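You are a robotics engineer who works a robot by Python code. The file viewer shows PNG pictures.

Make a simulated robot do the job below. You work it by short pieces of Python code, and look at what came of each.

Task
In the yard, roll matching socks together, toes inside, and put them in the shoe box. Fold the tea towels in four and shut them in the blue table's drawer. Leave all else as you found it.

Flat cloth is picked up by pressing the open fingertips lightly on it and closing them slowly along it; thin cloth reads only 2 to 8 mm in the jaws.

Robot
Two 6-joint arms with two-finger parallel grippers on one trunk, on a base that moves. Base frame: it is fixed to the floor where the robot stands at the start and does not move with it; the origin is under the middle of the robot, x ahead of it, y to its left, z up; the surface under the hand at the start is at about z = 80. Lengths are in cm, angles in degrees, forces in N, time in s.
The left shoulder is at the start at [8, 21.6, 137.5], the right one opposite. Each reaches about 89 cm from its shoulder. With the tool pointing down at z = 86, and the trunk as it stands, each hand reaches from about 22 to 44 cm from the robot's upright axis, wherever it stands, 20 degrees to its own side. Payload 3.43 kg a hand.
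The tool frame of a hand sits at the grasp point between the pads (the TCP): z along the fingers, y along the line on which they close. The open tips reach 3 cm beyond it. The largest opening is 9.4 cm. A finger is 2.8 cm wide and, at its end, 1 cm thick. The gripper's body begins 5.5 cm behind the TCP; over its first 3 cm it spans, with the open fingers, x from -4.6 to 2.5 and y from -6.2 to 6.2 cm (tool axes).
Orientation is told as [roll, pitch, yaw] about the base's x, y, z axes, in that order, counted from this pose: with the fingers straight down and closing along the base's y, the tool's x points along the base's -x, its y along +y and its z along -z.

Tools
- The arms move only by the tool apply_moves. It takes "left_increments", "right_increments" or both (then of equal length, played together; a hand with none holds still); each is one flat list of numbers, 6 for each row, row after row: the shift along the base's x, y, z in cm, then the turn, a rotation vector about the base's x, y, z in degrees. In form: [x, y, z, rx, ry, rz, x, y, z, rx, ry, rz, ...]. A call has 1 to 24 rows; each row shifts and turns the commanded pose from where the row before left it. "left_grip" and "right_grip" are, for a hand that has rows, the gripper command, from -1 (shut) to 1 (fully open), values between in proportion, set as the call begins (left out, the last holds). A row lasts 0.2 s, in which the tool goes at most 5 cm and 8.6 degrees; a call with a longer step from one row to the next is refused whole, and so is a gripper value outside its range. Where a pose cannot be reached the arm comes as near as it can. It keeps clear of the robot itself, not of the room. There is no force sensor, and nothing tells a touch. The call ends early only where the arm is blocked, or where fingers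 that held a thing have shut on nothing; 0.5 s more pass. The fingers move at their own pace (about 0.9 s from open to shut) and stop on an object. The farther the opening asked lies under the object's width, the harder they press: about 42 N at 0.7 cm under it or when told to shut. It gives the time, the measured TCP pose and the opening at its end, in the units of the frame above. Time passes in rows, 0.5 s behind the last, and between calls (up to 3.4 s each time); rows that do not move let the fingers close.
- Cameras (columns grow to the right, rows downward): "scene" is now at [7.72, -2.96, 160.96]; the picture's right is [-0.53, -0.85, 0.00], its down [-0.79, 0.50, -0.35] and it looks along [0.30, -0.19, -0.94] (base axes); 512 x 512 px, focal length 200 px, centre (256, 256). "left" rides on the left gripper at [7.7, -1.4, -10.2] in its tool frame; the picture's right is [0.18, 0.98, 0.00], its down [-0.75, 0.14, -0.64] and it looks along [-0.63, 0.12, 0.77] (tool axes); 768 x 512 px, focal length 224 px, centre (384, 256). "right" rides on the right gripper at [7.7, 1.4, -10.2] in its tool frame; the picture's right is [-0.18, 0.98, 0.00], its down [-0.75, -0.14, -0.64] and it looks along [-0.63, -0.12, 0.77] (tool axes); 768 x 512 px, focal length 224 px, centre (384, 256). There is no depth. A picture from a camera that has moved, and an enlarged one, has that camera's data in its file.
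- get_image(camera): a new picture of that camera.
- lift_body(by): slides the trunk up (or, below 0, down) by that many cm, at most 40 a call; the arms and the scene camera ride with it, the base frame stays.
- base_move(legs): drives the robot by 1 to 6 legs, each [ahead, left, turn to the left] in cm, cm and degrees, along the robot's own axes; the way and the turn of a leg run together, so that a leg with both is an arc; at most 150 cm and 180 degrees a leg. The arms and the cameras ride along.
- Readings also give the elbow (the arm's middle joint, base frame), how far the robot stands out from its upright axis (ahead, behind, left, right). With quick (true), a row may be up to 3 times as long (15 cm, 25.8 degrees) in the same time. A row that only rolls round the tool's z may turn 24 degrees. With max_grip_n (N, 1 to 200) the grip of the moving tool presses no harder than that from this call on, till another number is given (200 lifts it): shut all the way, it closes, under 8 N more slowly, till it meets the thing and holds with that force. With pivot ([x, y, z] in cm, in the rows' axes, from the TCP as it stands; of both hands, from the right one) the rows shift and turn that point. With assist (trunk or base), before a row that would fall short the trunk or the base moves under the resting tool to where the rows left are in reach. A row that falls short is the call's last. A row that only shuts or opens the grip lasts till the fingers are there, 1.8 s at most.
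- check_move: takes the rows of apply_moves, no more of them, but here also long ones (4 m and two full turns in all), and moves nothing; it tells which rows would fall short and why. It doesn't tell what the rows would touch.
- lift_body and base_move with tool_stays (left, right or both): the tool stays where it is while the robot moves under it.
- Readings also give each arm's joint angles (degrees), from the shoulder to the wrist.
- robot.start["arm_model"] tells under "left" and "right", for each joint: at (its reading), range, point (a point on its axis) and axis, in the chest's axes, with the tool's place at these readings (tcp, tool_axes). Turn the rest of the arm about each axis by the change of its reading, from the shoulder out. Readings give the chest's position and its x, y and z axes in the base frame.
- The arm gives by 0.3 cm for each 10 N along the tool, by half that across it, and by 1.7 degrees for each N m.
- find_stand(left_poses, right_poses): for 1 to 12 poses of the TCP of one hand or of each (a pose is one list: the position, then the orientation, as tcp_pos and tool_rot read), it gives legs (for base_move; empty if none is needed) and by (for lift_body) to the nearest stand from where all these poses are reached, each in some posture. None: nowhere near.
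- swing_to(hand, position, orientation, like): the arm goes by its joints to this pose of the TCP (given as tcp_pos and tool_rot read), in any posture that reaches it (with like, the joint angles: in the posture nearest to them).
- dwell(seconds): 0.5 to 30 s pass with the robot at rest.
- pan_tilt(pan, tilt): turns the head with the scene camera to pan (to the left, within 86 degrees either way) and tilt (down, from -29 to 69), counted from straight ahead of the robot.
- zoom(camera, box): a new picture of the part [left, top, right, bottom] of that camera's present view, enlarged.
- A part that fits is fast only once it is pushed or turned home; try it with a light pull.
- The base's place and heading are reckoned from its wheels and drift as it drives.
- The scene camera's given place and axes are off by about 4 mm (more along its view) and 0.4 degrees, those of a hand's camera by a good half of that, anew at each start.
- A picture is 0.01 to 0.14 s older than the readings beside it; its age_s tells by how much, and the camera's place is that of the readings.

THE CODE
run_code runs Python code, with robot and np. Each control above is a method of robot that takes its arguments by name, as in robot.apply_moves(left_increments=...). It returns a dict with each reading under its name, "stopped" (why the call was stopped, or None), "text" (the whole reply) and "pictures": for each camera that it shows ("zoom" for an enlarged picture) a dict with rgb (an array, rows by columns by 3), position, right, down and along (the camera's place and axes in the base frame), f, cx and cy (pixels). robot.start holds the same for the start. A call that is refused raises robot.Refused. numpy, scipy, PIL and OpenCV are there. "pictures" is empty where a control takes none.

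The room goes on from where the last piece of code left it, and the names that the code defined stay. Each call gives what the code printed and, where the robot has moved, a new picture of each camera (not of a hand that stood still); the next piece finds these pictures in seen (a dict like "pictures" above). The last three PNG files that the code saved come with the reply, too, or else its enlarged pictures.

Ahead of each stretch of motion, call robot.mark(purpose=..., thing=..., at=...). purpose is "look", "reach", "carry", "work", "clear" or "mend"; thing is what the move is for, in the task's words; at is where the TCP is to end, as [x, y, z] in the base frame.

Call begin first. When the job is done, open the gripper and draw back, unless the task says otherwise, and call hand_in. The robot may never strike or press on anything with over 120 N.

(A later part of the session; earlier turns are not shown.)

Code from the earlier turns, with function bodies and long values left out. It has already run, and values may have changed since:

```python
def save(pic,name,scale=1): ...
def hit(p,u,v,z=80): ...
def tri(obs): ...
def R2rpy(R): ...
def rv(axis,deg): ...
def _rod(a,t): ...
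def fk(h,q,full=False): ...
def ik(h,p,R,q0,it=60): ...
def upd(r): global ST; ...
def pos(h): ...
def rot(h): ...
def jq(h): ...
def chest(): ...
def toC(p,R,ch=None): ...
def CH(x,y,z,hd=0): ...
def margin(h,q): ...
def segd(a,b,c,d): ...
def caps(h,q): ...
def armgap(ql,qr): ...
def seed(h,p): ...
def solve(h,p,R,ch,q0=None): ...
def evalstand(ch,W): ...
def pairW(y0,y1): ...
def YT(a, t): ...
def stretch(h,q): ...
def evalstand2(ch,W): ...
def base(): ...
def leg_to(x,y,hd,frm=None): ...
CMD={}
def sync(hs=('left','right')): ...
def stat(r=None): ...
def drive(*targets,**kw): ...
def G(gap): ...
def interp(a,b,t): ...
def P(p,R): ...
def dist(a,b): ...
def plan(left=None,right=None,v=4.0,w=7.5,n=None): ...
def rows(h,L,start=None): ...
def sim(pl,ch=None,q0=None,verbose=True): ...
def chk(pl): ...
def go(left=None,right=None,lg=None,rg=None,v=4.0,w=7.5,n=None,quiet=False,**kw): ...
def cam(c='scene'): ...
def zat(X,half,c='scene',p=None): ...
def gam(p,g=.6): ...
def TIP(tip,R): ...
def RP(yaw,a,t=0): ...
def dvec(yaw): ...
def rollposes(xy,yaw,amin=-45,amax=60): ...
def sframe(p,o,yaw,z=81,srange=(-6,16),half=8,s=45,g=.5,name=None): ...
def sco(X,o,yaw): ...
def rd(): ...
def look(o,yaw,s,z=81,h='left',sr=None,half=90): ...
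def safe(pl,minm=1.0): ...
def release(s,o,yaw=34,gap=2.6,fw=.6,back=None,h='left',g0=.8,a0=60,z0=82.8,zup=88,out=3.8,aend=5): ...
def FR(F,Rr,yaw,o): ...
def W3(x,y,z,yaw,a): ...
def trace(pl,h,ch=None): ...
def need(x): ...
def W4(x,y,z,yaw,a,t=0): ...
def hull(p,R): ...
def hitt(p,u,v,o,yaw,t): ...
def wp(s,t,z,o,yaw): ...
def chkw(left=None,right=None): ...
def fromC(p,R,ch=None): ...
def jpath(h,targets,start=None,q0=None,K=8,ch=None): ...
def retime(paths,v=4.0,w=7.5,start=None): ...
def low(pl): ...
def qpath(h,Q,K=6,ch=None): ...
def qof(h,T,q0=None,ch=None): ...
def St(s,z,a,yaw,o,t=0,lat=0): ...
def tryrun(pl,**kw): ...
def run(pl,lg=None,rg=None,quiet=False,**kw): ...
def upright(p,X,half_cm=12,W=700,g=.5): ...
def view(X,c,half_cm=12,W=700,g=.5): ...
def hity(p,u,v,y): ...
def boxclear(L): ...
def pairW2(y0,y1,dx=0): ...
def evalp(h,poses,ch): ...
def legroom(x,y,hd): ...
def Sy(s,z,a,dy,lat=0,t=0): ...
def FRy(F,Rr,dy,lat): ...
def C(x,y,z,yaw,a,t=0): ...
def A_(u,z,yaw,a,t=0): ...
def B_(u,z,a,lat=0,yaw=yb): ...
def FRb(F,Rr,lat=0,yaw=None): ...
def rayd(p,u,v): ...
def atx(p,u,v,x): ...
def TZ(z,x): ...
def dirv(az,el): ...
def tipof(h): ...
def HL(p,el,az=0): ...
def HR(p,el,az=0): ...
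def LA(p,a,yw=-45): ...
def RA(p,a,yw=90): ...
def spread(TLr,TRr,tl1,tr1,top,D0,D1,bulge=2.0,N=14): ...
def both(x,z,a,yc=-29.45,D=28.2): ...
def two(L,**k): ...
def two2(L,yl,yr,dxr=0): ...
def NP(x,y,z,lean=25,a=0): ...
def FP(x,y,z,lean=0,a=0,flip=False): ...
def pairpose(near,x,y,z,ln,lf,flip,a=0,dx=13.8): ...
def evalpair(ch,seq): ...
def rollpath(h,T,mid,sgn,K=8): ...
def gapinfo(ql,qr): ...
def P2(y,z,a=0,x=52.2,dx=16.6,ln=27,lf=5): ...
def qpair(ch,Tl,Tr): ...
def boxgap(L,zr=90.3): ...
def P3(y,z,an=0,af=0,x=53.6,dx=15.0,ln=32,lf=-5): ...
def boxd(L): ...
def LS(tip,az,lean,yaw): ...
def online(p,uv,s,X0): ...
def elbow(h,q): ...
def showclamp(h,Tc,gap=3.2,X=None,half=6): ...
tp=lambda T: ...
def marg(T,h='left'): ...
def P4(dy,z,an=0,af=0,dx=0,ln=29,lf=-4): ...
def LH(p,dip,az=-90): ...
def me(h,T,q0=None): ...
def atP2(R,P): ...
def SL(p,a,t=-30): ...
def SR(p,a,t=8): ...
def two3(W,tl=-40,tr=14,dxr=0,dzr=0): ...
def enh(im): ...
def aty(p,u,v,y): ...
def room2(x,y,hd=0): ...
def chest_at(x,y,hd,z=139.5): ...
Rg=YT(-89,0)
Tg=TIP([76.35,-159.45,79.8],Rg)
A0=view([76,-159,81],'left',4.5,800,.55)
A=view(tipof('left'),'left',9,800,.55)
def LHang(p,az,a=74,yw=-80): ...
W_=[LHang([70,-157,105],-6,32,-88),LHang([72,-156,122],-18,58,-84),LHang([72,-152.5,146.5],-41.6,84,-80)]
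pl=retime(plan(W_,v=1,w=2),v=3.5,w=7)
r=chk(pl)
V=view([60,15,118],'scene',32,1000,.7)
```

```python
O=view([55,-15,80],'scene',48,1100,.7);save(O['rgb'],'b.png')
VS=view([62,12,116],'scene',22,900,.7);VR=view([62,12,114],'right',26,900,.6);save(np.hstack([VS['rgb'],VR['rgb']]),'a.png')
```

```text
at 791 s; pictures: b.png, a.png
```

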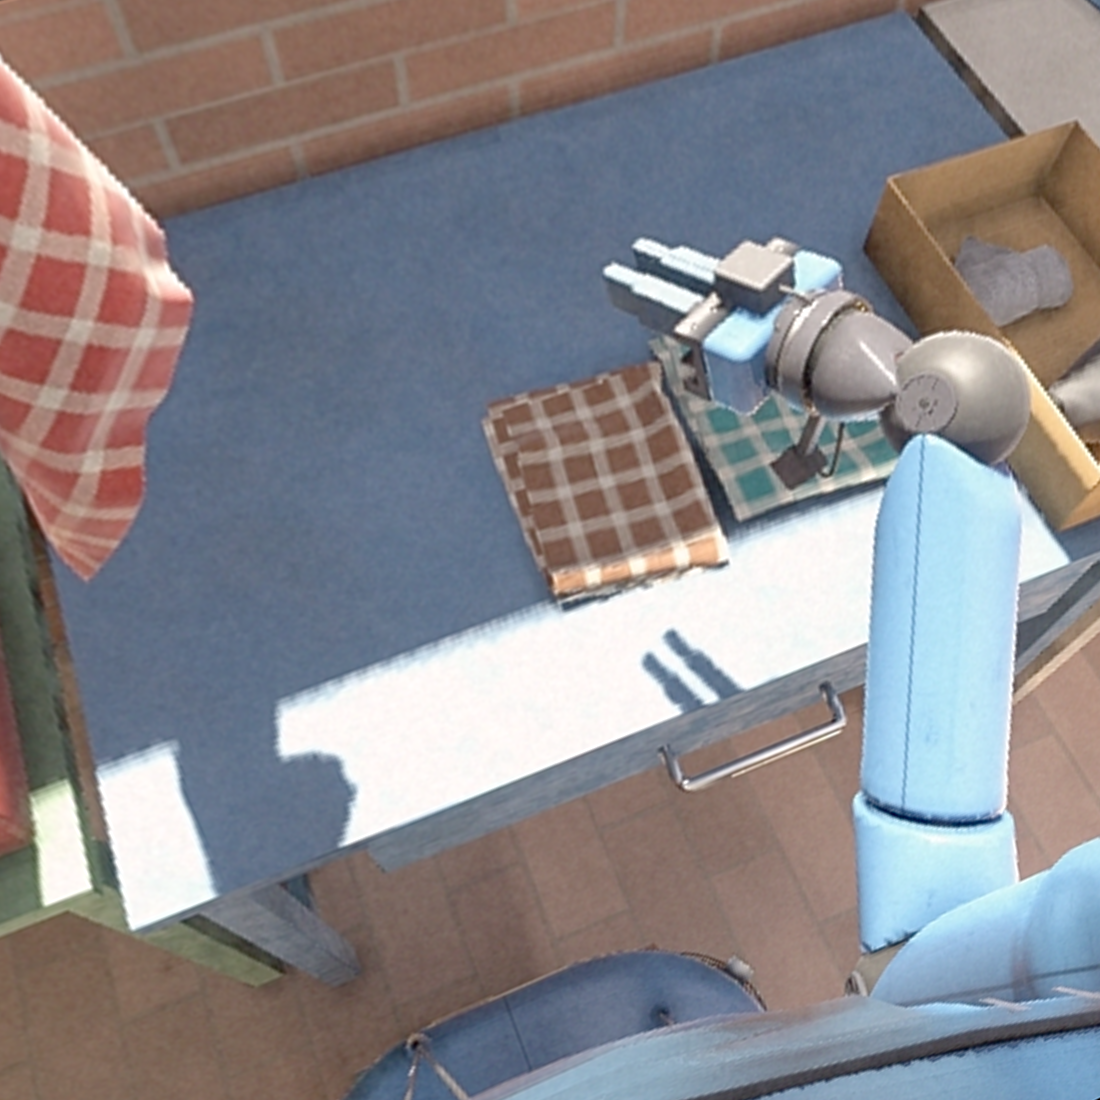

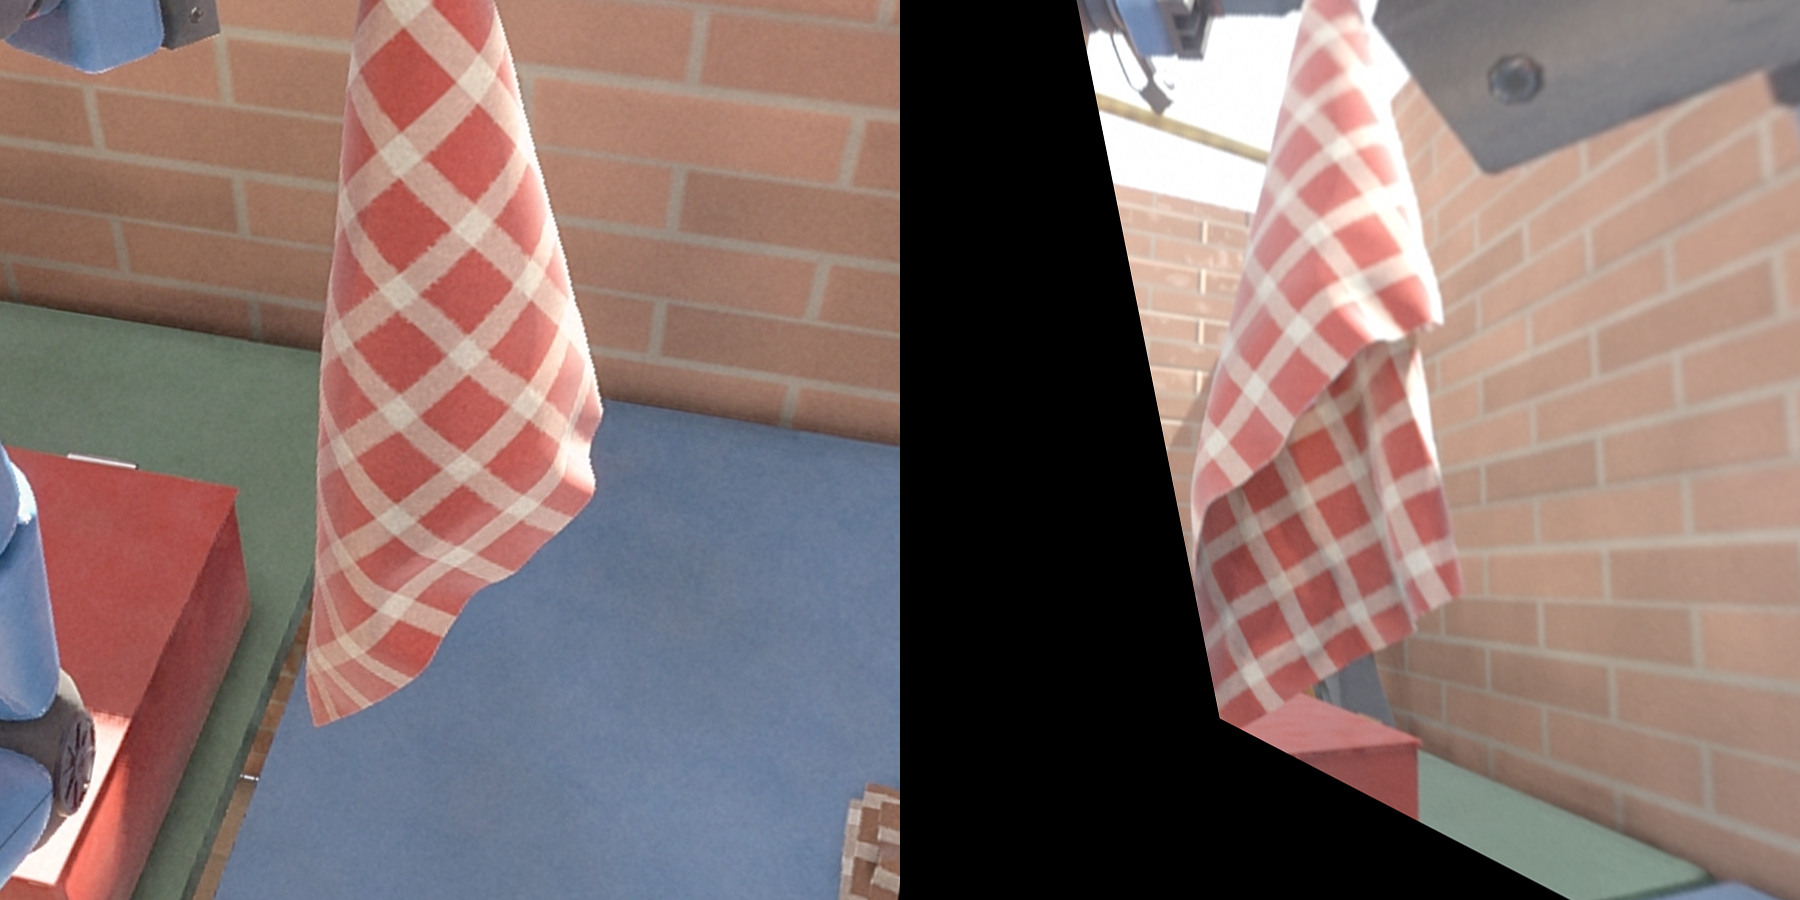

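```python
for uv in((135,930),(830,655),(488,402),(552,592),(725,560),(345,984),(385,872),(690,783),(838,722)): print(uv,hit(O,*uv,80).round(1))
print('leg',hit(O,345,984,0).round(1),hit(O,360,970,0).round(1),'handle',hit(O,690,783,70.2).round(1),hit(O,838,722,70.2).round(1))
VS=view([66,7,118],'scene',8,900,.8);VR=view([66,9,118],'right',9,900,.9);save(np.hstack([VS['rgb'],VR['rgb']]),'a.png')
VL=view([64,12,120],'left',22,900,.5);save(VL['rgb'],'b.png')
```

```text
(135, 930) [37.4 25.5 80. ]
(830, 655) [ 37.1 -32.9  80. ]
(488, 402) [ 71.6 -15.5  80. ]
(552, 592) [ 51.2 -13.6  80. ]
(725, 560) [ 48.4 -28.7  80. ]
(345, 984) [27.9 12.2 80. ]
(385, 872) [34.3  7.  80. ]
(690, 783) [ 31.8 -17.5  80. ]
(838, 722) [ 31.8 -30.7  80. ]
leg [39.8 22.4  0. ] [40.8 19.9  0. ] handle [ 33.7 -19.6  70.2] [ 33.7 -34.4  70.2]
at 791 s; pictures: a.png, b.png
```

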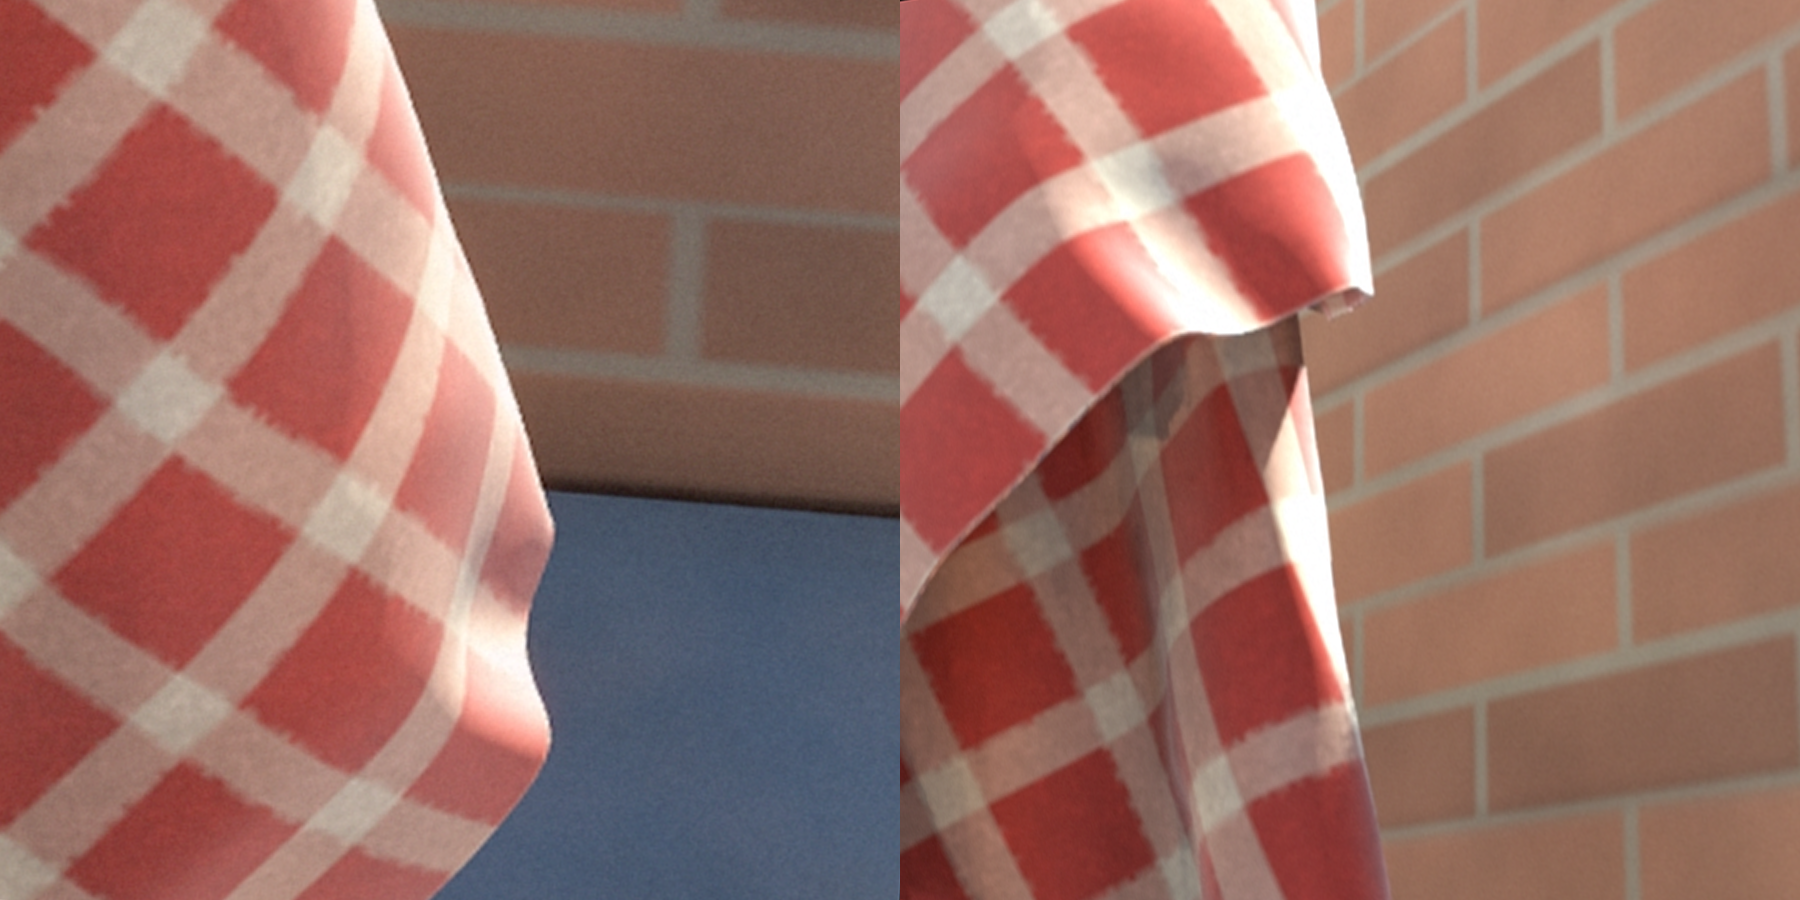

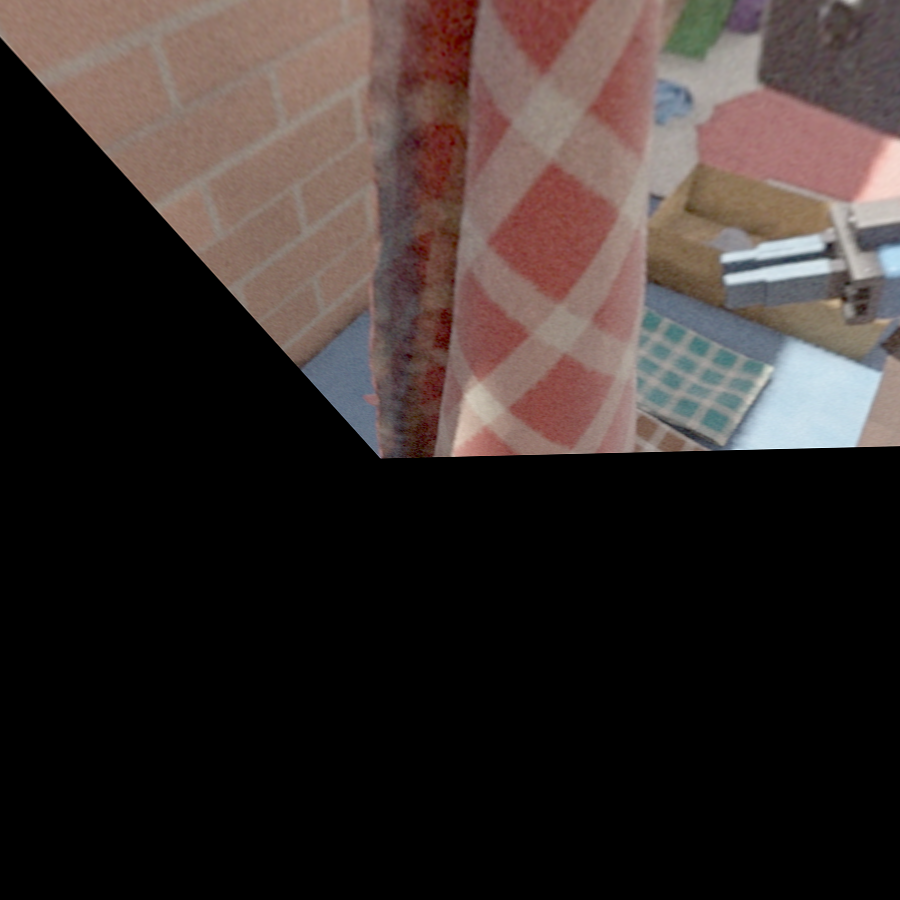

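```python
ch=chest();print(tipof('left'))
for p in([66,2,139],[68,6,139],[66,10,139],[62,6,139]):
    for az in(30,45,60):
        print(p,az,me('left',LHang(p,az,80,-80)))
for p in([70,10,111],[72,14,111],[56,8,111]):
    for az in(-25,-10,5):
        print('R',p,az,me('right',TIP(p,TZ(dirv(az,-5),[0,0,-1]))))
```

```text
[ 61.50279842  14.94393362 146.48595482]
[66, 2, 139] 30 (0.0, array([-44.,  46., 106., -71., -91., -53.]))
[66, 2, 139] 45 (0.0, array([-45.,  52.,  91., -84., -98., -42.]))
[66, 2, 139] 60 (0.0, array([ -44.,   59.,   73.,  -92., -107.,  -32.]))
[68, 6, 139] 30 (0.0, array([-39.,  45., 108., -67., -90., -55.]))
[68, 6, 139] 45 (0.0, array([-40.,  50.,  94., -80., -95., -45.]))
[68, 6, 139] 60 (0.0, array([ -40.,   58.,   77.,  -90., -104.,  -34.]))
[66, 10, 139] 30 (0.0, array([-36.,  41., 117., -64., -91., -61.]))
[66, 10, 139] 45 (0.0, array([-38.,  46., 104., -79., -95., -51.]))
[66, 10, 139] 60 (0.0, array([ -38.,   53.,   89.,  -90., -103.,  -41.]))
[62, 6, 139] 30 (0.0, array([-44.,  41., 118., -71., -94., -60.]))
[62, 6, 139] 45 (0.0, array([-45.,  46., 105., -85., -99., -51.]))
[62, 6, 139] 60 (0.0, array([ -44.,   52.,   90.,  -95., -106.,  -42.]))
R [70, 10, 111] -25 (0.0, array([-48.,  32.,  69., -81., -74.,  77.]))
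R [70, 10, 111] -10 (0.0, array([-45.,  23.,  84., -73., -58.,  67.]))
R [70, 10, 111] 5 (0.0, array([-39.,  16.,  94., -57., -42.,  52.]))
R [72, 14, 111] -25 (0.0, array([-49.,  41.,  53., -84., -74.,  85.]))
R [72, 14, 111] -10 (0.0, array([-46.,  30.,  72., -76., -58.,  72.]))
R [72, 14, 111] 5 (0.0, array([-41.,  22.,  85., -62., -42.,  58.]))
R [56, 8, 111] -25 (0.0, array([-59.,  15.,  95., -83., -86.,  69.]))
R [56, 8, 111] -10 (0.0, array([-57.,   6., 107., -76., -71.,  63.]))
R [56, 8, 111] 5 (0.0, array([-52.,  -1., 116., -63., -54.,  55.]))
at 791 s; pictures: none, as the robot has not moved
```

```python
Lh=LHang([68,4,139],50,80,-80);Rw=TIP([53,4,111],TZ(dirv(12,-5),[0,0,-1]))
pl=retime(plan([LHang([66,10,143],8,82,-80),Lh],[TIP([54,-10,111],TZ(dirv(20,-10),[0,0,-1])),Rw],v=1,w=2),v=3,w=6);sim(pl);r=chk(pl)
if 'every row' in r['text']:
    robot.mark(purpose='reach',thing='red tea towel',at=[float(x) for x in Rw[0]])
    run(pl,rg=2.8)
```

```text
sim rows 14 {'left': 'err 0.0 margin 6 step 12 q [-42  54  85 -85 -99 -39]', 'right': 'err 0.0 margin 10 step 13 q [-47 -12 127 -54 -45  48]'} armgap -2.5
check: left hand would fall short: row 12, 13 (row 12: the arm would meet the other arm; short by 1.1 cm and 5.0 degrees; another posture of the arm reaches the last pose; with assist the robot looks for a place from which the rows are in reach)
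right hand would fall short: row 12, 13 (row 12: the arm would meet the other arm; short by 1.0 cm and 1.0 degrees; another posture of the arm reaches the last pose; with assist the robot looks for a place from which the rows are in reach)
at 791 s; pictures: scene
```

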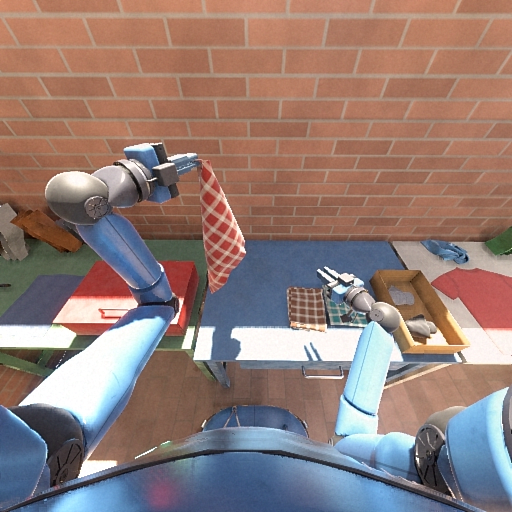

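```python
res=[]
ql0,qr0=jq('left'),jq('right')
for x in(66,74,80):
  for y in(-8,2,12,20):
    for z in(139,147,155):
      for az in(25,45):
        for a in(80,100):
          TL_=LHang([x,y,z],az,a,-80);ql,e=ik('left',*toC(*TL_,ch),np.array([-40,50,94,-80,-95,-45.]),80)
          if e>.1 or margin('left',ql).min()<4: continue
          c=np.array([x,y,z-28.5])+8.5*dirv(az+20,0);zd=dirv(az-50,-5);g=99;ok=True
          for back in(-2,8):
              qr,e=ik('right',*toC(*TIP(c-back*zd,TZ(zd,[0,0,-1])),ch),np.array([-45,23,84,-73,-58,67.]),80)
              if e>.1 or margin('right',qr).min()<4: ok=False;break
              g=min(g,armgap(ql,qr))
          if ok: res.append((round(g,1),x,y,z,az,a,ql.round(),qr.round()))
res.sort(key=lambda t:-t[0])
for r_ in res[:25]: print(r_)
```

```text
(np.float64(12.4), 74, -8, 155, 45, 80, array([-46., 101.,  12., -81., -95., -13.]), array([-33.,  23., 117., -44., -64.,  27.]))
(np.float64(10.3), 74, -8, 139, 45, 80, array([-46.,  72.,  44., -82., -96., -16.]), array([-33.,  10., 102., -59., -46.,  52.]))
(np.float64(9.0), 74, -8, 147, 45, 80, array([-46.,  82.,  38., -82., -96., -20.]), array([-33.,  15., 111., -49., -55.,  38.]))
(np.float64(8.5), 80, 2, 155, 45, 80, array([-36.,  89.,  39., -77., -89., -29.]), array([-39.,  36.,  92., -54., -59.,  39.]))
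(np.float64(7.5), 80, -8, 155, 25, 80, array([-41.,  85.,  48., -66., -80., -37.]), array([-35.,  41.,  82., -68., -68.,  51.]))
(np.float64(6.9), 80, 2, 147, 45, 80, array([-36.,  77.,  51., -77., -89., -28.]), array([-39.,  31.,  86., -60., -53.,  51.]))
(np.float64(6.4), 74, -8, 139, 45, 100, array([ -46.,   65.,   44., -100.,  -88.,   -9.]), array([-33.,  10., 102., -59., -46.,  52.]))
(np.float64(5.2), 74, -8, 155, 25, 80, array([-45.,  78.,  67., -68., -87., -47.]), array([-39.,  35.,  95., -68., -73.,  46.]))
(np.float64(4.0), 80, 2, 139, 45, 80, array([-36.,  67.,  55., -77., -88., -24.]), array([-39.,  28.,  77., -69., -48.,  66.]))
(np.float64(3.8), 74, -8, 147, 45, 100, array([ -46.,   72.,   44., -100.,  -87.,  -16.]), array([-33.,  15., 111., -49., -55.,  38.]))
(np.float64(3.7), 80, -8, 147, 25, 80, array([-41.,  74.,  58., -66., -79., -36.]), array([-35.,  36.,  76., -72., -64.,  62.]))
(np.float64(3.5), 74, 2, 155, 45, 80, array([-39.,  79.,  62., -80., -94., -42.]), array([-44.,  30., 103., -55., -65.,  37.]))
(np.float64(3.4), 66, -8, 139, 45, 80, array([ -52.,   62.,   68.,  -87., -101.,  -29.]), array([-41.,   1., 114., -63., -53.,  54.]))
(np.float64(3.4), 74, -8, 147, 25, 80, array([-45.,  67.,  74., -68., -85., -43.]), array([-39.,  29.,  89., -72., -69.,  57.]))
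(np.float64(3.0), 66, -8, 155, 25, 80, array([-51.,  72.,  83., -73., -93., -56.]), array([-45.,  27., 109., -72., -80.,  41.]))
(np.float64(2.9), 74, 2, 147, 45, 80, array([-39.,  68.,  70., -79., -94., -39.]), array([-44.,  24.,  97., -61., -59.,  49.]))
(np.float64(2.8), 74, -8, 155, 45, 100, array([-46.,  82.,  39., -99., -86., -20.]), array([-33.,  23., 117., -44., -64.,  27.]))
(np.float64(2.4), 74, 2, 139, 45, 80, array([-39.,  59.,  73., -79., -93., -33.]), array([-44.,  20.,  88., -69., -53.,  63.]))
(np.float64(1.9), 66, -8, 147, 45, 80, array([ -52.,   71.,   65.,  -88., -102.,  -34.]), array([-41.,   6., 123., -54., -61.,  39.]))
(np.float64(1.9), 80, -8, 155, 25, 100, array([-41.,  73.,  58., -82., -65., -31.]), array([-35.,  41.,  82., -68., -68.,  51.]))
(np.float64(1.9), 80, 2, 155, 45, 100, array([-36.,  76.,  51., -93., -77., -26.]), array([-39.,  36.,  92., -54., -59.,  39.]))
(np.float64(1.8), 74, -8, 139, 25, 80, array([-45.,  58.,  77., -69., -83., -38.]), array([-39.,  25.,  80., -77., -66.,  71.]))
(np.float64(1.7), 80, 2, 147, 45, 100, array([-36.,  67.,  55., -94., -77., -21.]), array([-39.,  31.,  86., -60., -53.,  51.]))
(np.float64(1.2), 66, -8, 147, 25, 80, array([-51.,  61.,  89., -73., -92., -51.]), array([-45.,  20., 103., -74., -76.,  54.]))
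(np.float64(0.8), 66, -8, 155, 45, 80, array([ -52.,   82.,   56.,  -88., -102.,  -37.]), array([-41.,  15., 129., -49., -71.,  26.]))
at 791 s; pictures: none, as the robot has not moved
```

```python
Lh=LHang([74,-7,145],46,80,-80);Rw=TIP([60,-5,116],TZ(dirv(12,-5),[0,0,-1]))
pl=retime(plan([LHang([71,4,146],6,82,-80),Lh],[TIP([56,-17,112],TZ(dirv(22,-12),[0,0,-1])),Rw],v=1,w=2),v=3,w=6);sim(pl);r=chk(pl)
if 'every row' in r['text']:
    robot.mark(purpose='reach',thing='red tea towel',at=[float(x) for x in Rw[0]])
    run(pl,rg=2.8)
```

```text
sim rows 13 {'left': 'err 0.0 margin 8 step 19 q [-46  78  43 -82 -96 -20]', 'right': 'err 0.0 margin 10 step 10 q [-22  -8 132 -16 -41  13]'} armgap 5.5
check: every row is in reach
t=794.1 base [3.88, 1.09, -0.2] chestz 139.5
 l [71.97, -9.33, 145.59] [79.7, -10.1, -42.4] gap 0.22 q [-46, 78, 43, -82, -96, -21]
 r [57.07, -5.81, 116.28] [-1.1, -84.9, 13.3] gap 2.75 q [-22, -8, 132, -15, -41, 13]
at 794 s; pictures: scene, right, left
```

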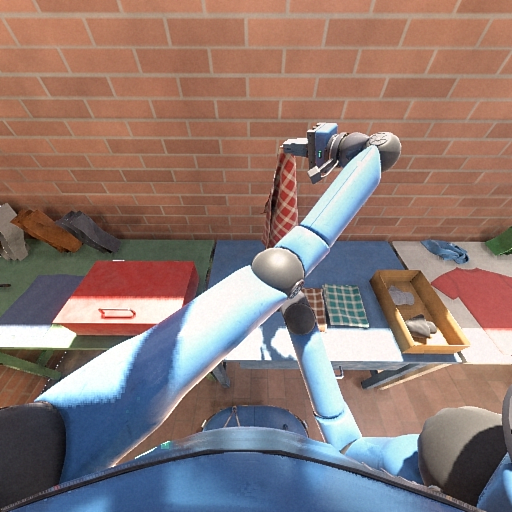

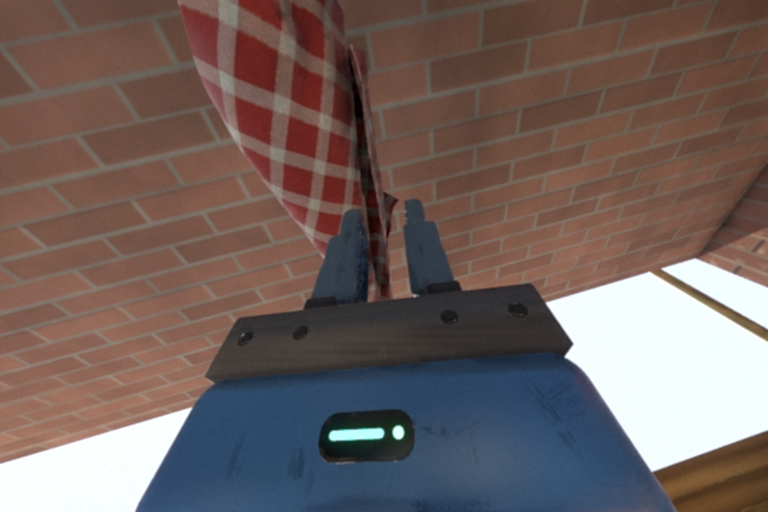

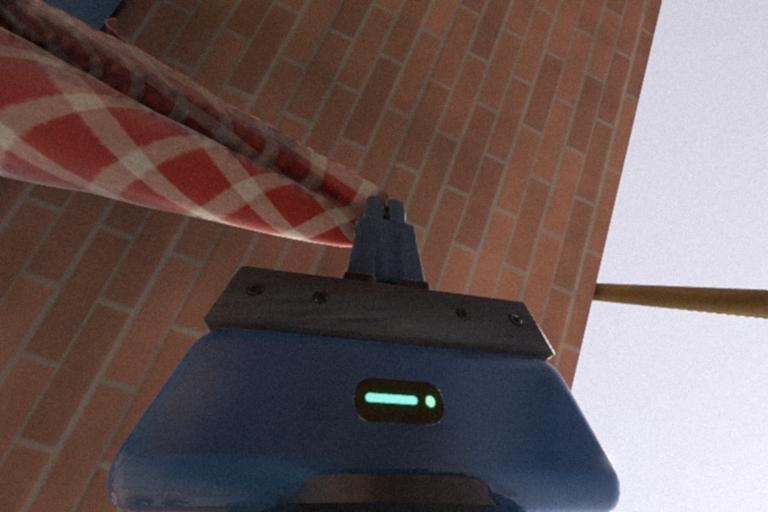

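```python
VS=view([77,0,121],'scene',12,900,.6);VR=view([77,0,118],'right',12,900,.55);save(np.hstack([enh(VS['rgb']),enh(VR['rgb'])]),'a.png')
```

```text
at 800 s; pictures: a.png
```

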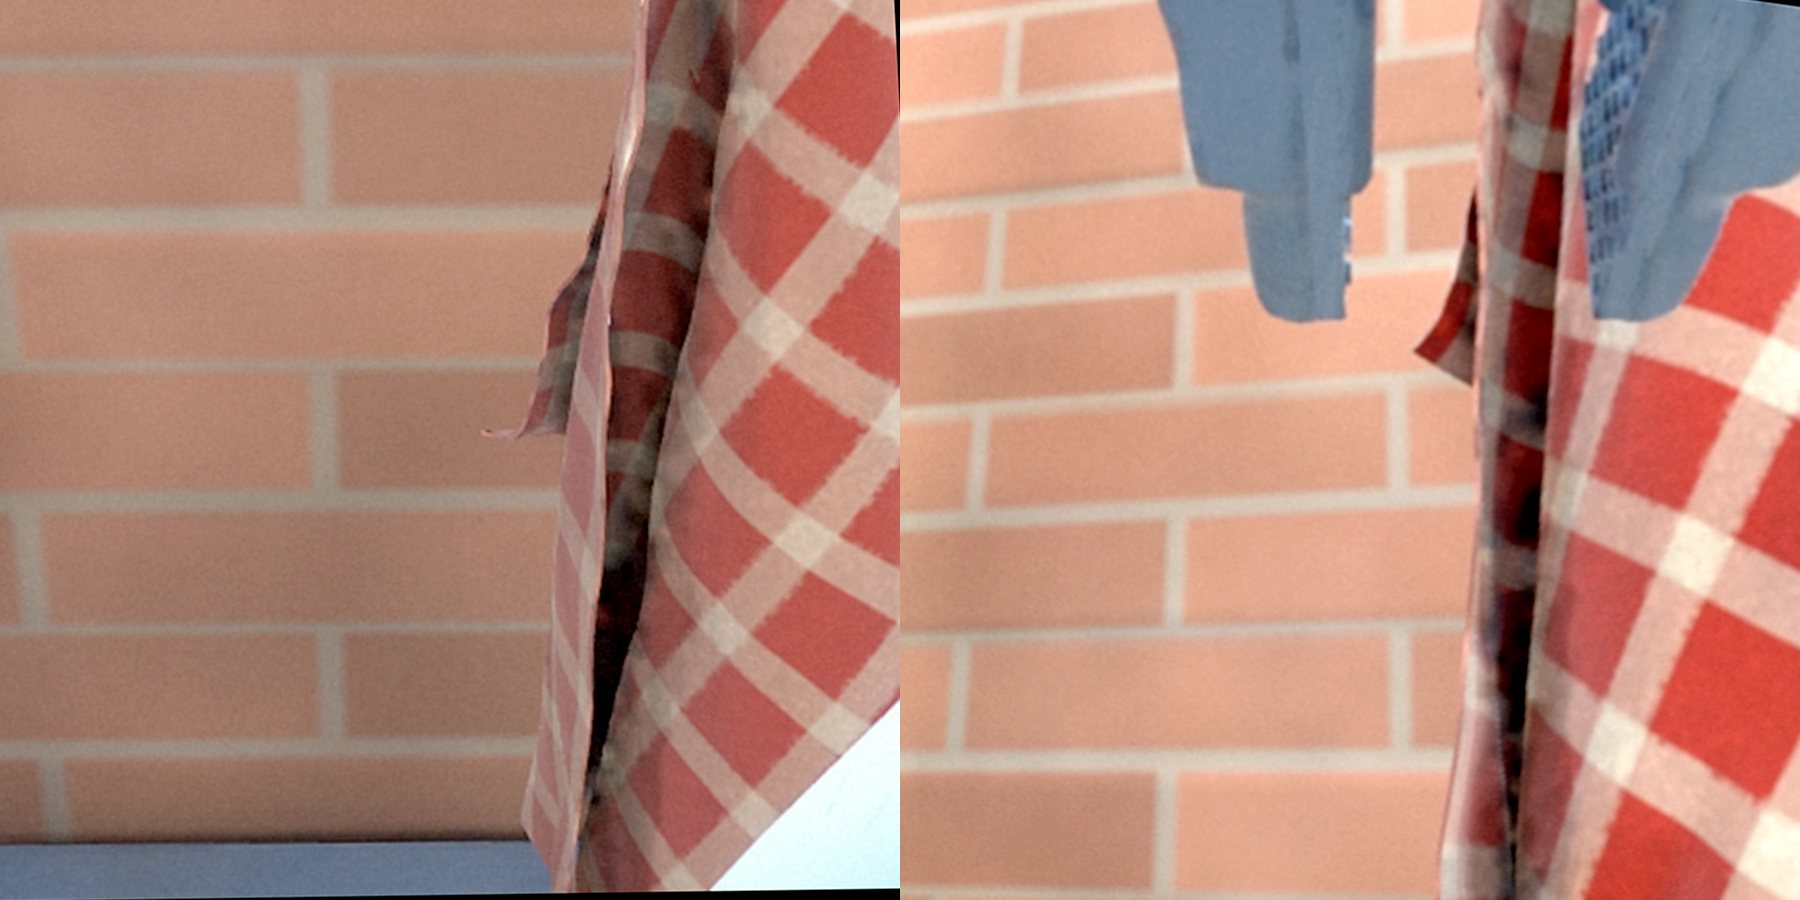

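```python
X,e=tri([(VS,483,432),(VR,514,352)]);print(X.round(2),e)
VS=view(X+[0,-1.5,2],'scene',5,900,.6);VR=view(X+[0,-1.5,2],'right',5,900,.55);save(np.hstack([enh(VS['rgb']),enh(VR['rgb'])]),'a.png')
VL=view(X+[0,-1.5,2],'left',7,900,.5);save(enh(VL['rgb']),'b.png')
```

```text
[ 78.01  -1.25 120.95] [0.35, 0.35]
at 802 s; pictures: a.png, b.png
```

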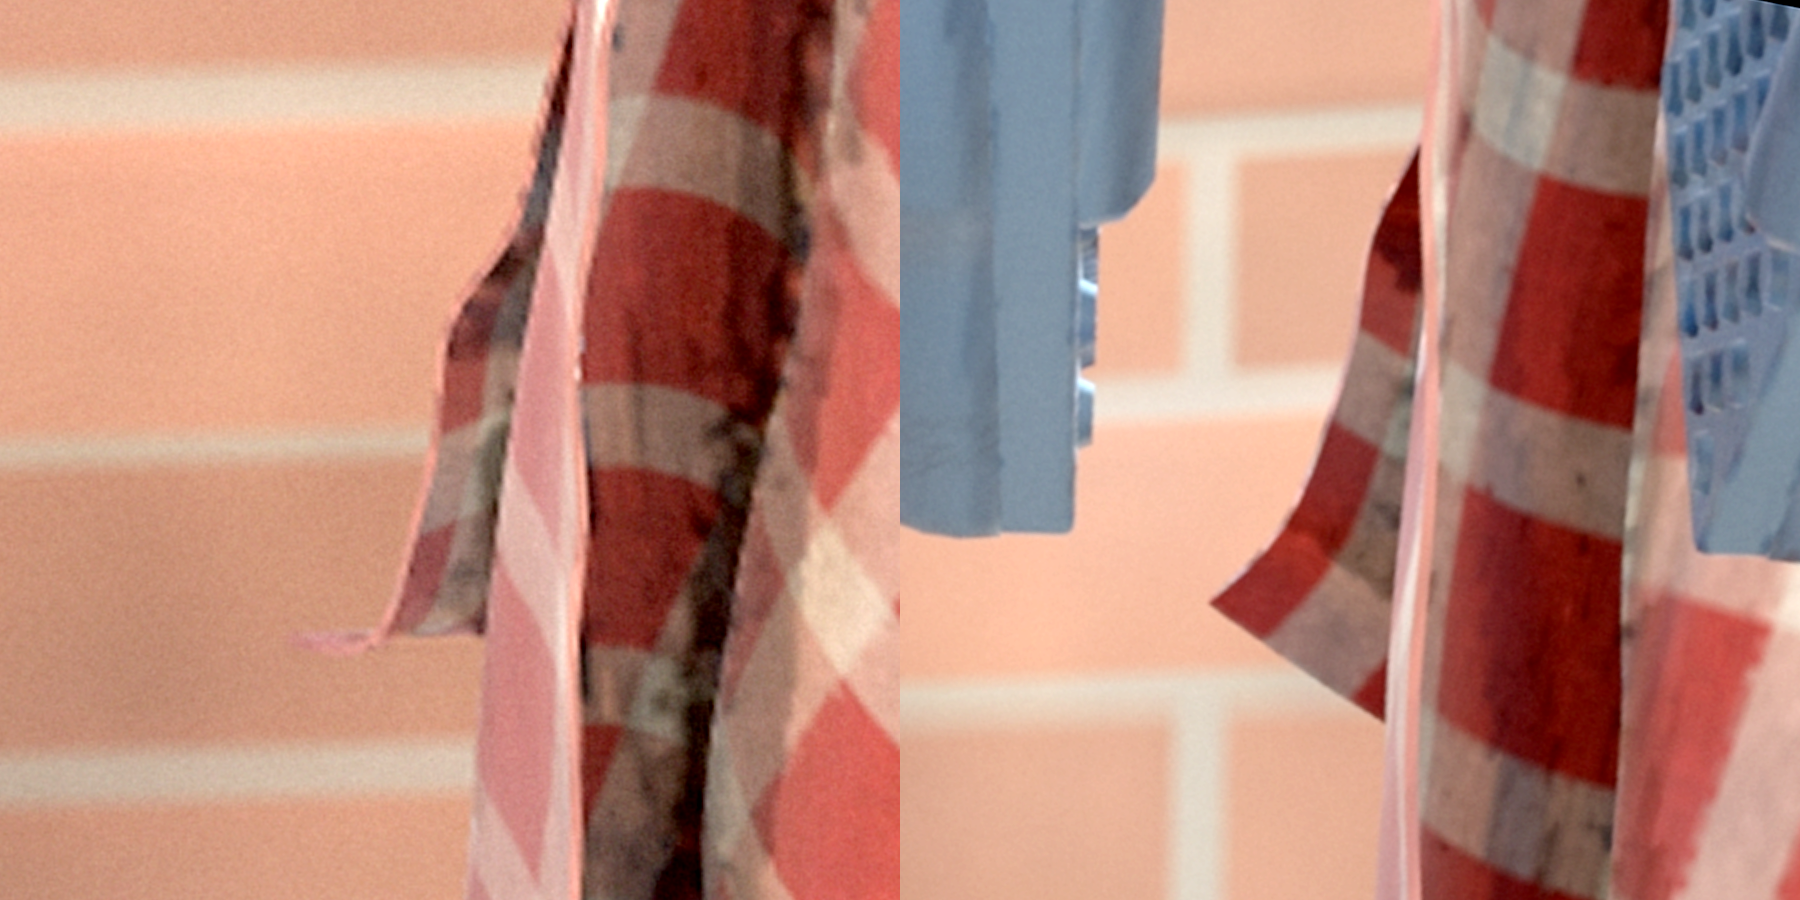

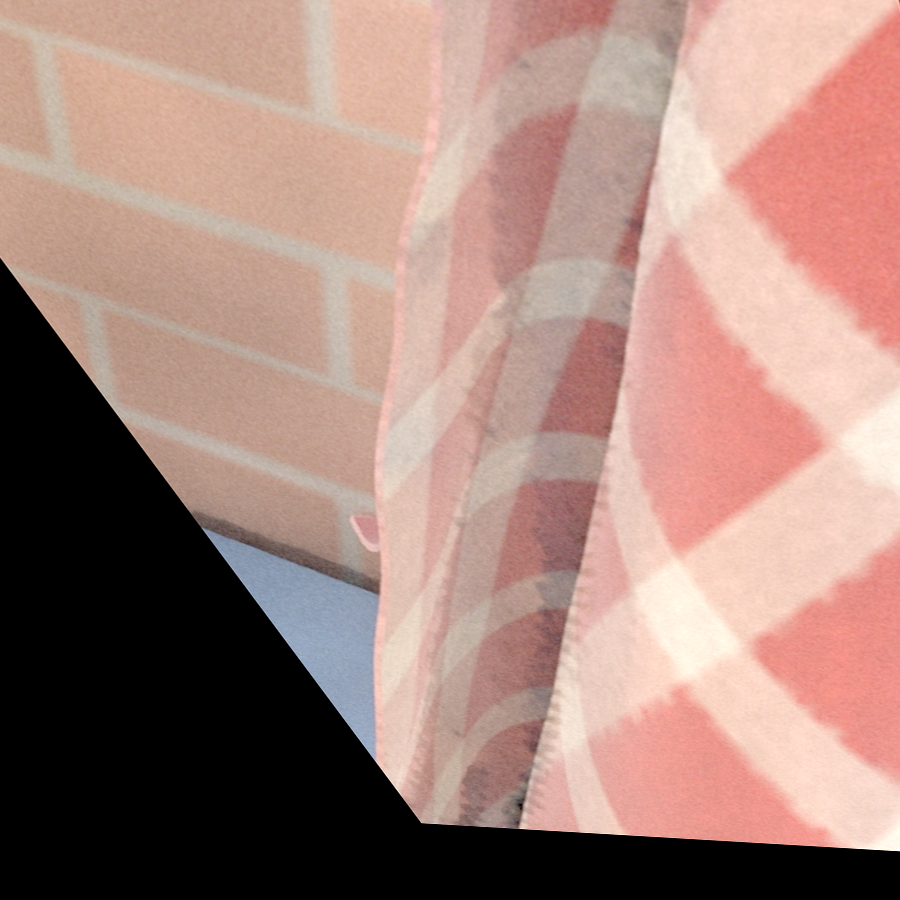

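```python
print('corner3',tri([(VS,293,638),(VR,311,603),(VL,352,516)]))
for k,(a,b) in {'corner':((293,638),(311,603)),'sh_lo':((417,535),(428,424)),'sh_hi':((437,437),(458,328)),'in_lo':((458,520),(479,450)),'in_hi':((482,420),(512,365)),'lh1':((412,630),(438,560)),
 'nf1':((580,383),(540,365)),'nf2':((585,645),(520,715)),'nf0':((610,100),(555,40))}.items():
    X_,e=tri([(VS,*a),(VR,*b)]);print(k,X_.round(2),e)
print(VS['position'],VR['position'],tipof('left'))
```

```text
corner3 (array([ 77.53960006,  -1.13728408, 120.96898516]), [0.23, 0.18, 0.09])
corner [ 77.39  -1.14 120.95] [0.19, 0.19]
sh_lo [ 76.77  -2.49 122.71] [0.18, 0.18]
sh_hi [ 76.93  -2.76 123.9 ] [0.22, 0.22]
in_lo [ 77.23  -2.98 122.57] [0.19, 0.19]
in_hi [ 77.52  -3.29 123.69] [0.22, 0.22]
lh1 [ 77.05  -2.51 121.25] [0.24, 0.24]
nf1 [ 77.82  -3.98 123.87] [0.2, 0.2]
nf2 [ 78.22  -3.9  119.97] [0.42, 0.42]
nf0 [ 77.4   -4.23 127.76] [0.19, 0.19]
[ 15.15   1.23 165.51] [ 46.26  -6.73 109.47] [ 74.  -7. 145.]
at 802 s; pictures: none, as the robot has not moved
```

```python
ch=chest()
for az in(-40,-50,-60,-70):
  for el in(-5,-20):
    zd=dirv(az,el);out=[]
    for back in(0,6):
        q,e=ik('right',*toC(*TIP(np.array([77.6,-3.3,122])-back*zd,TZ(zd,[0,0,-1])),ch),np.array([-45,30,80,-73,-80,67.]),80);out.append((round(e,1),q.round(),round(armgap(jq('left'),q),1)))
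    print(az,el,out)
for az in(55,62,70): 
    q,e=ik('left',*toC(*LHang([73,-6,145],az,80,-80),ch),jq('left'),80);print(az,e.round(1),q.round())
```

```text
-40 -5 [(0.0, array([-34.,  41.,  72., -79., -77.,  65.]), np.float64(6.3)), (0.0, array([-40.,  39.,  77., -81., -83.,  63.]), np.float64(7.1))]
-40 -20 [(0.0, array([-33.,  46.,  75., -64., -86.,  55.]), np.float64(4.3)), (0.0, array([-38.,  45.,  80., -67., -92.,  53.]), np.float64(4.6))]
-50 -5 [(0.0, array([-35.,  49.,  57., -84., -86.,  73.]), np.float64(2.6)), (0.0, array([-40.,  49.,  59., -85., -92.,  72.]), np.float64(3.0))]
-50 -20 [(0.0, array([-34.,  52.,  62., -69., -92.,  65.]), np.float64(1.1)), (0.0, array([-39.,  53.,  64., -72., -98.,  64.]), np.float64(0.9))]
-60 -5 [(0.0, array([-35.,  61.,  34., -85., -95.,  86.]), np.float64(-3.0)), (0.0, array([ -40.,   65.,   27.,  -85., -100.,   89.]), np.float64(-4.4))]
-60 -20 [(0.0, array([-34.,  62.,  43., -71., -98.,  77.]), np.float64(-3.4)), (0.0, array([ -39.,   64.,   41.,  -72., -103.,   78.]), np.float64(-4.5))]
-70 -5 [(2.7, array([ -34.,   68.,   20.,  -84., -104.,   93.]), np.float64(-6.8)), (4.3, array([ -39.,   69.,   20.,  -84., -108.,   93.]), np.float64(-6.6))]
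-70 -20 [(1.4, array([ -33.,   72.,   21.,  -70., -103.,   91.]), np.float64(-9.0)), (2.6, array([ -38.,   74.,   22.,  -70., -108.,   91.]), np.float64(-9.2))]
Traceback (most recent call last):
  File "code342", line 9, in <module>
    q,e=ik('left',*toC(*LHang([73,-6,145],az,80,-80),ch),jq('left'),80);print(az,e.round(1),q.round())
                                                                                 ^^^^^^^
AttributeError: 'float' object has no attribute 'round'
at 802 s; pictures: none, as the robot has not moved
```

```python
res=[]
for x in(66,70,74):
  for y in(-10,-6,-2,3):
    for z in(141,145,149):
      for az in(62,70,78):
          TL_=LHang([x,y,z],az,80,-80);ql,e=ik('left',*toC(*TL_,ch),jq('left'),80)
          if e>.1 or margin('left',ql).min()<3: continue
          c=np.array([x,y,z-23.])+5.2*dirv(az+0,0);zd=dirv(az-110,-3);g=99;ok=True
          for back in(0,6):
              qr,e=ik('right',*toC(*TIP(c-back*zd,TZ(zd,[0,0,-1])),ch),np.array([-35,41,72,-79,-77,65.]),80)
              if e>.1 or margin('right',qr).min()<4: ok=False;break
              g=min(g,armgap(ql,qr))
          if ok: res.append((round(g,1),x,y,z,az,ql.round(),qr.round()))
res.sort(key=lambda t:-t[0])
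for r_ in res[:14]: print(r_)
```

```text
(np.float64(9.6), 70, -6, 141, 62, array([ -46.,   86.,   19.,  -85., -110.,   -2.]), array([-45.,  40.,  67., -88., -94.,  74.]))
(np.float64(7.1), 70, 3, 149, 70, array([ -40.,   83.,   41.,  -92., -112.,  -22.]), array([-52.,  48.,  66., -88., -93.,  66.]))
(np.float64(7.1), 74, 3, 141, 70, array([ -38.,   86.,   19.,  -84., -109.,   -2.]), array([-49.,  51.,  45., -87., -89.,  84.]))
(np.float64(6.1), 74, -2, 141, 62, array([ -42.,   87.,   15.,  -83., -105.,   -1.]), array([-45.,  53.,  41., -87., -93.,  86.]))
(np.float64(5.9), 70, -2, 149, 62, array([ -44.,   84.,   39.,  -90., -109.,  -21.]), array([-48.,  49.,  64., -89., -97.,  67.]))
(np.float64(5.7), 70, 3, 145, 70, array([ -40.,   77.,   45.,  -92., -112.,  -21.]), array([-52.,  46.,  62., -88., -93.,  72.]))
(np.float64(4.4), 66, -2, 149, 62, array([ -46.,   77.,   55.,  -95., -110.,  -31.]), array([-51.,  44.,  73., -91., -99.,  63.]))
(np.float64(4.3), 70, -2, 145, 62, array([ -44.,   78.,   43.,  -90., -109.,  -20.]), array([-48.,  47.,  60., -89., -96.,  73.]))
(np.float64(3.2), 66, -2, 145, 62, array([ -46.,   72.,   58.,  -94., -111.,  -29.]), array([-51.,  42.,  70., -90., -99.,  68.]))
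(np.float64(2.7), 70, -2, 141, 62, array([ -44.,   73.,   46.,  -89., -109.,  -18.]), array([-48.,  46.,  55., -88., -96.,  79.]))
(np.float64(2.1), 66, -2, 141, 62, array([ -46.,   67.,   60.,  -93., -111.,  -26.]), array([-51.,  40.,  66., -89., -99.,  74.]))
(np.float64(-0.0), 66, 3, 149, 62, array([ -43.,   71.,   69.,  -95., -107.,  -39.]), array([ -54.,   52.,   59.,  -91., -102.,   70.]))
(np.float64(-0.8), 70, 3, 149, 62, array([ -41.,   76.,   57.,  -91., -106.,  -32.]), array([-51.,  58.,  47., -89., -99.,  76.]))
(np.float64(-1.6), 66, 3, 145, 62, array([ -43.,   66.,   71.,  -94., -108.,  -37.]), array([ -54.,   50.,   55.,  -90., -102.,   76.]))
at 802 s; pictures: none, as the robot has not moved
```

```python
Lh=LHang([71,-5.5,142],58,80,-80);zd=dirv(-45,-5);Rc=TZ(zd,[0,0,-1]);Tp=TIP([69.3,4.2,119.4],Rc)
pl=retime(plan([interp(CMD['left'],Lh,.55),Lh],[TIP([63.5,2.5,118],TZ(dirv(-20,-5),[0,0,-1])),Tp],v=1,w=2),v=3,w=6);sim(pl);r=chk(pl)
if 'every row' in r['text']:
    robot.mark(purpose='reach',thing='red tea towel',at=[float(x) for x in Tp[0]])
    run(pl)
```

```text
sim rows 10 {'left': 'err 0.0 margin 8 step 1 q [ -46   80   34  -86 -107  -12]', 'right': 'err 0.0 margin 17 step 17 q [-45  41  68 -85 -92  71]'} armgap 6.0
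check: every row is in reach
t=805.0 base [3.88, 1.08, -0.2] chestz 139.5
 l [69.4, -8.15, 142.55] [80.0, -9.9, -30.3] gap 0.22 q [-46, 80, 34, -86, -107, -12]
 r [67.07, 6.28, 119.63] [2.3, -84.9, -47.1] gap 2.75 q [-46, 40, 69, -85, -92, 71]
at 805 s; pictures: scene, right, left
```

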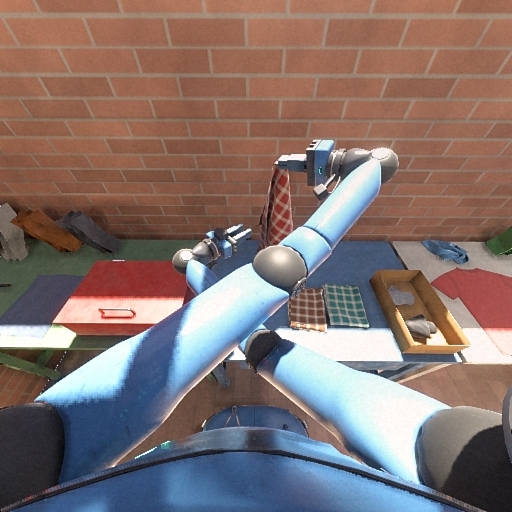

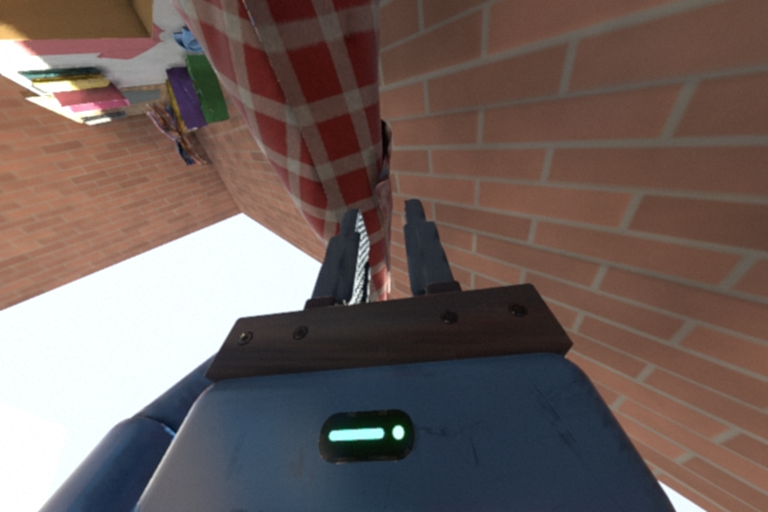

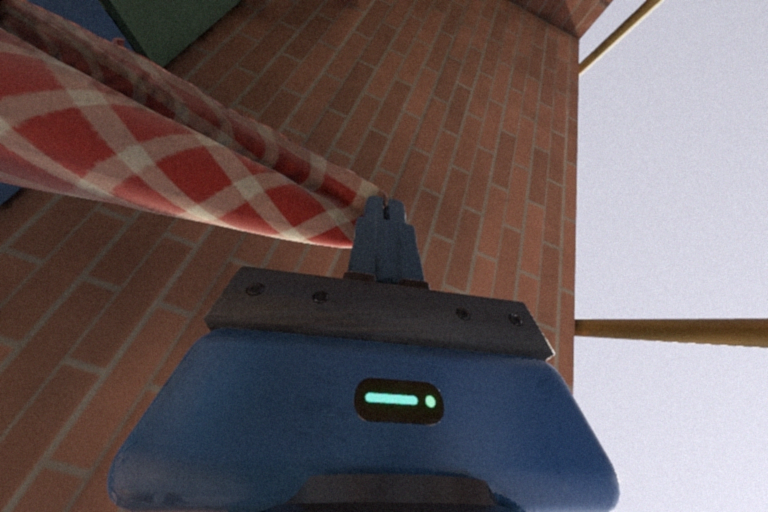

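```python
VS,VR=showclamp('right',TIP([74,-1,119.2],Rc),2.75,X=[73,0,119.5],half=5)
save(np.hstack([enh(VS['rgb']),enh(VR['rgb'])]),'b.png')
```

```text
at 807 s; pictures: a.png, b.png
```

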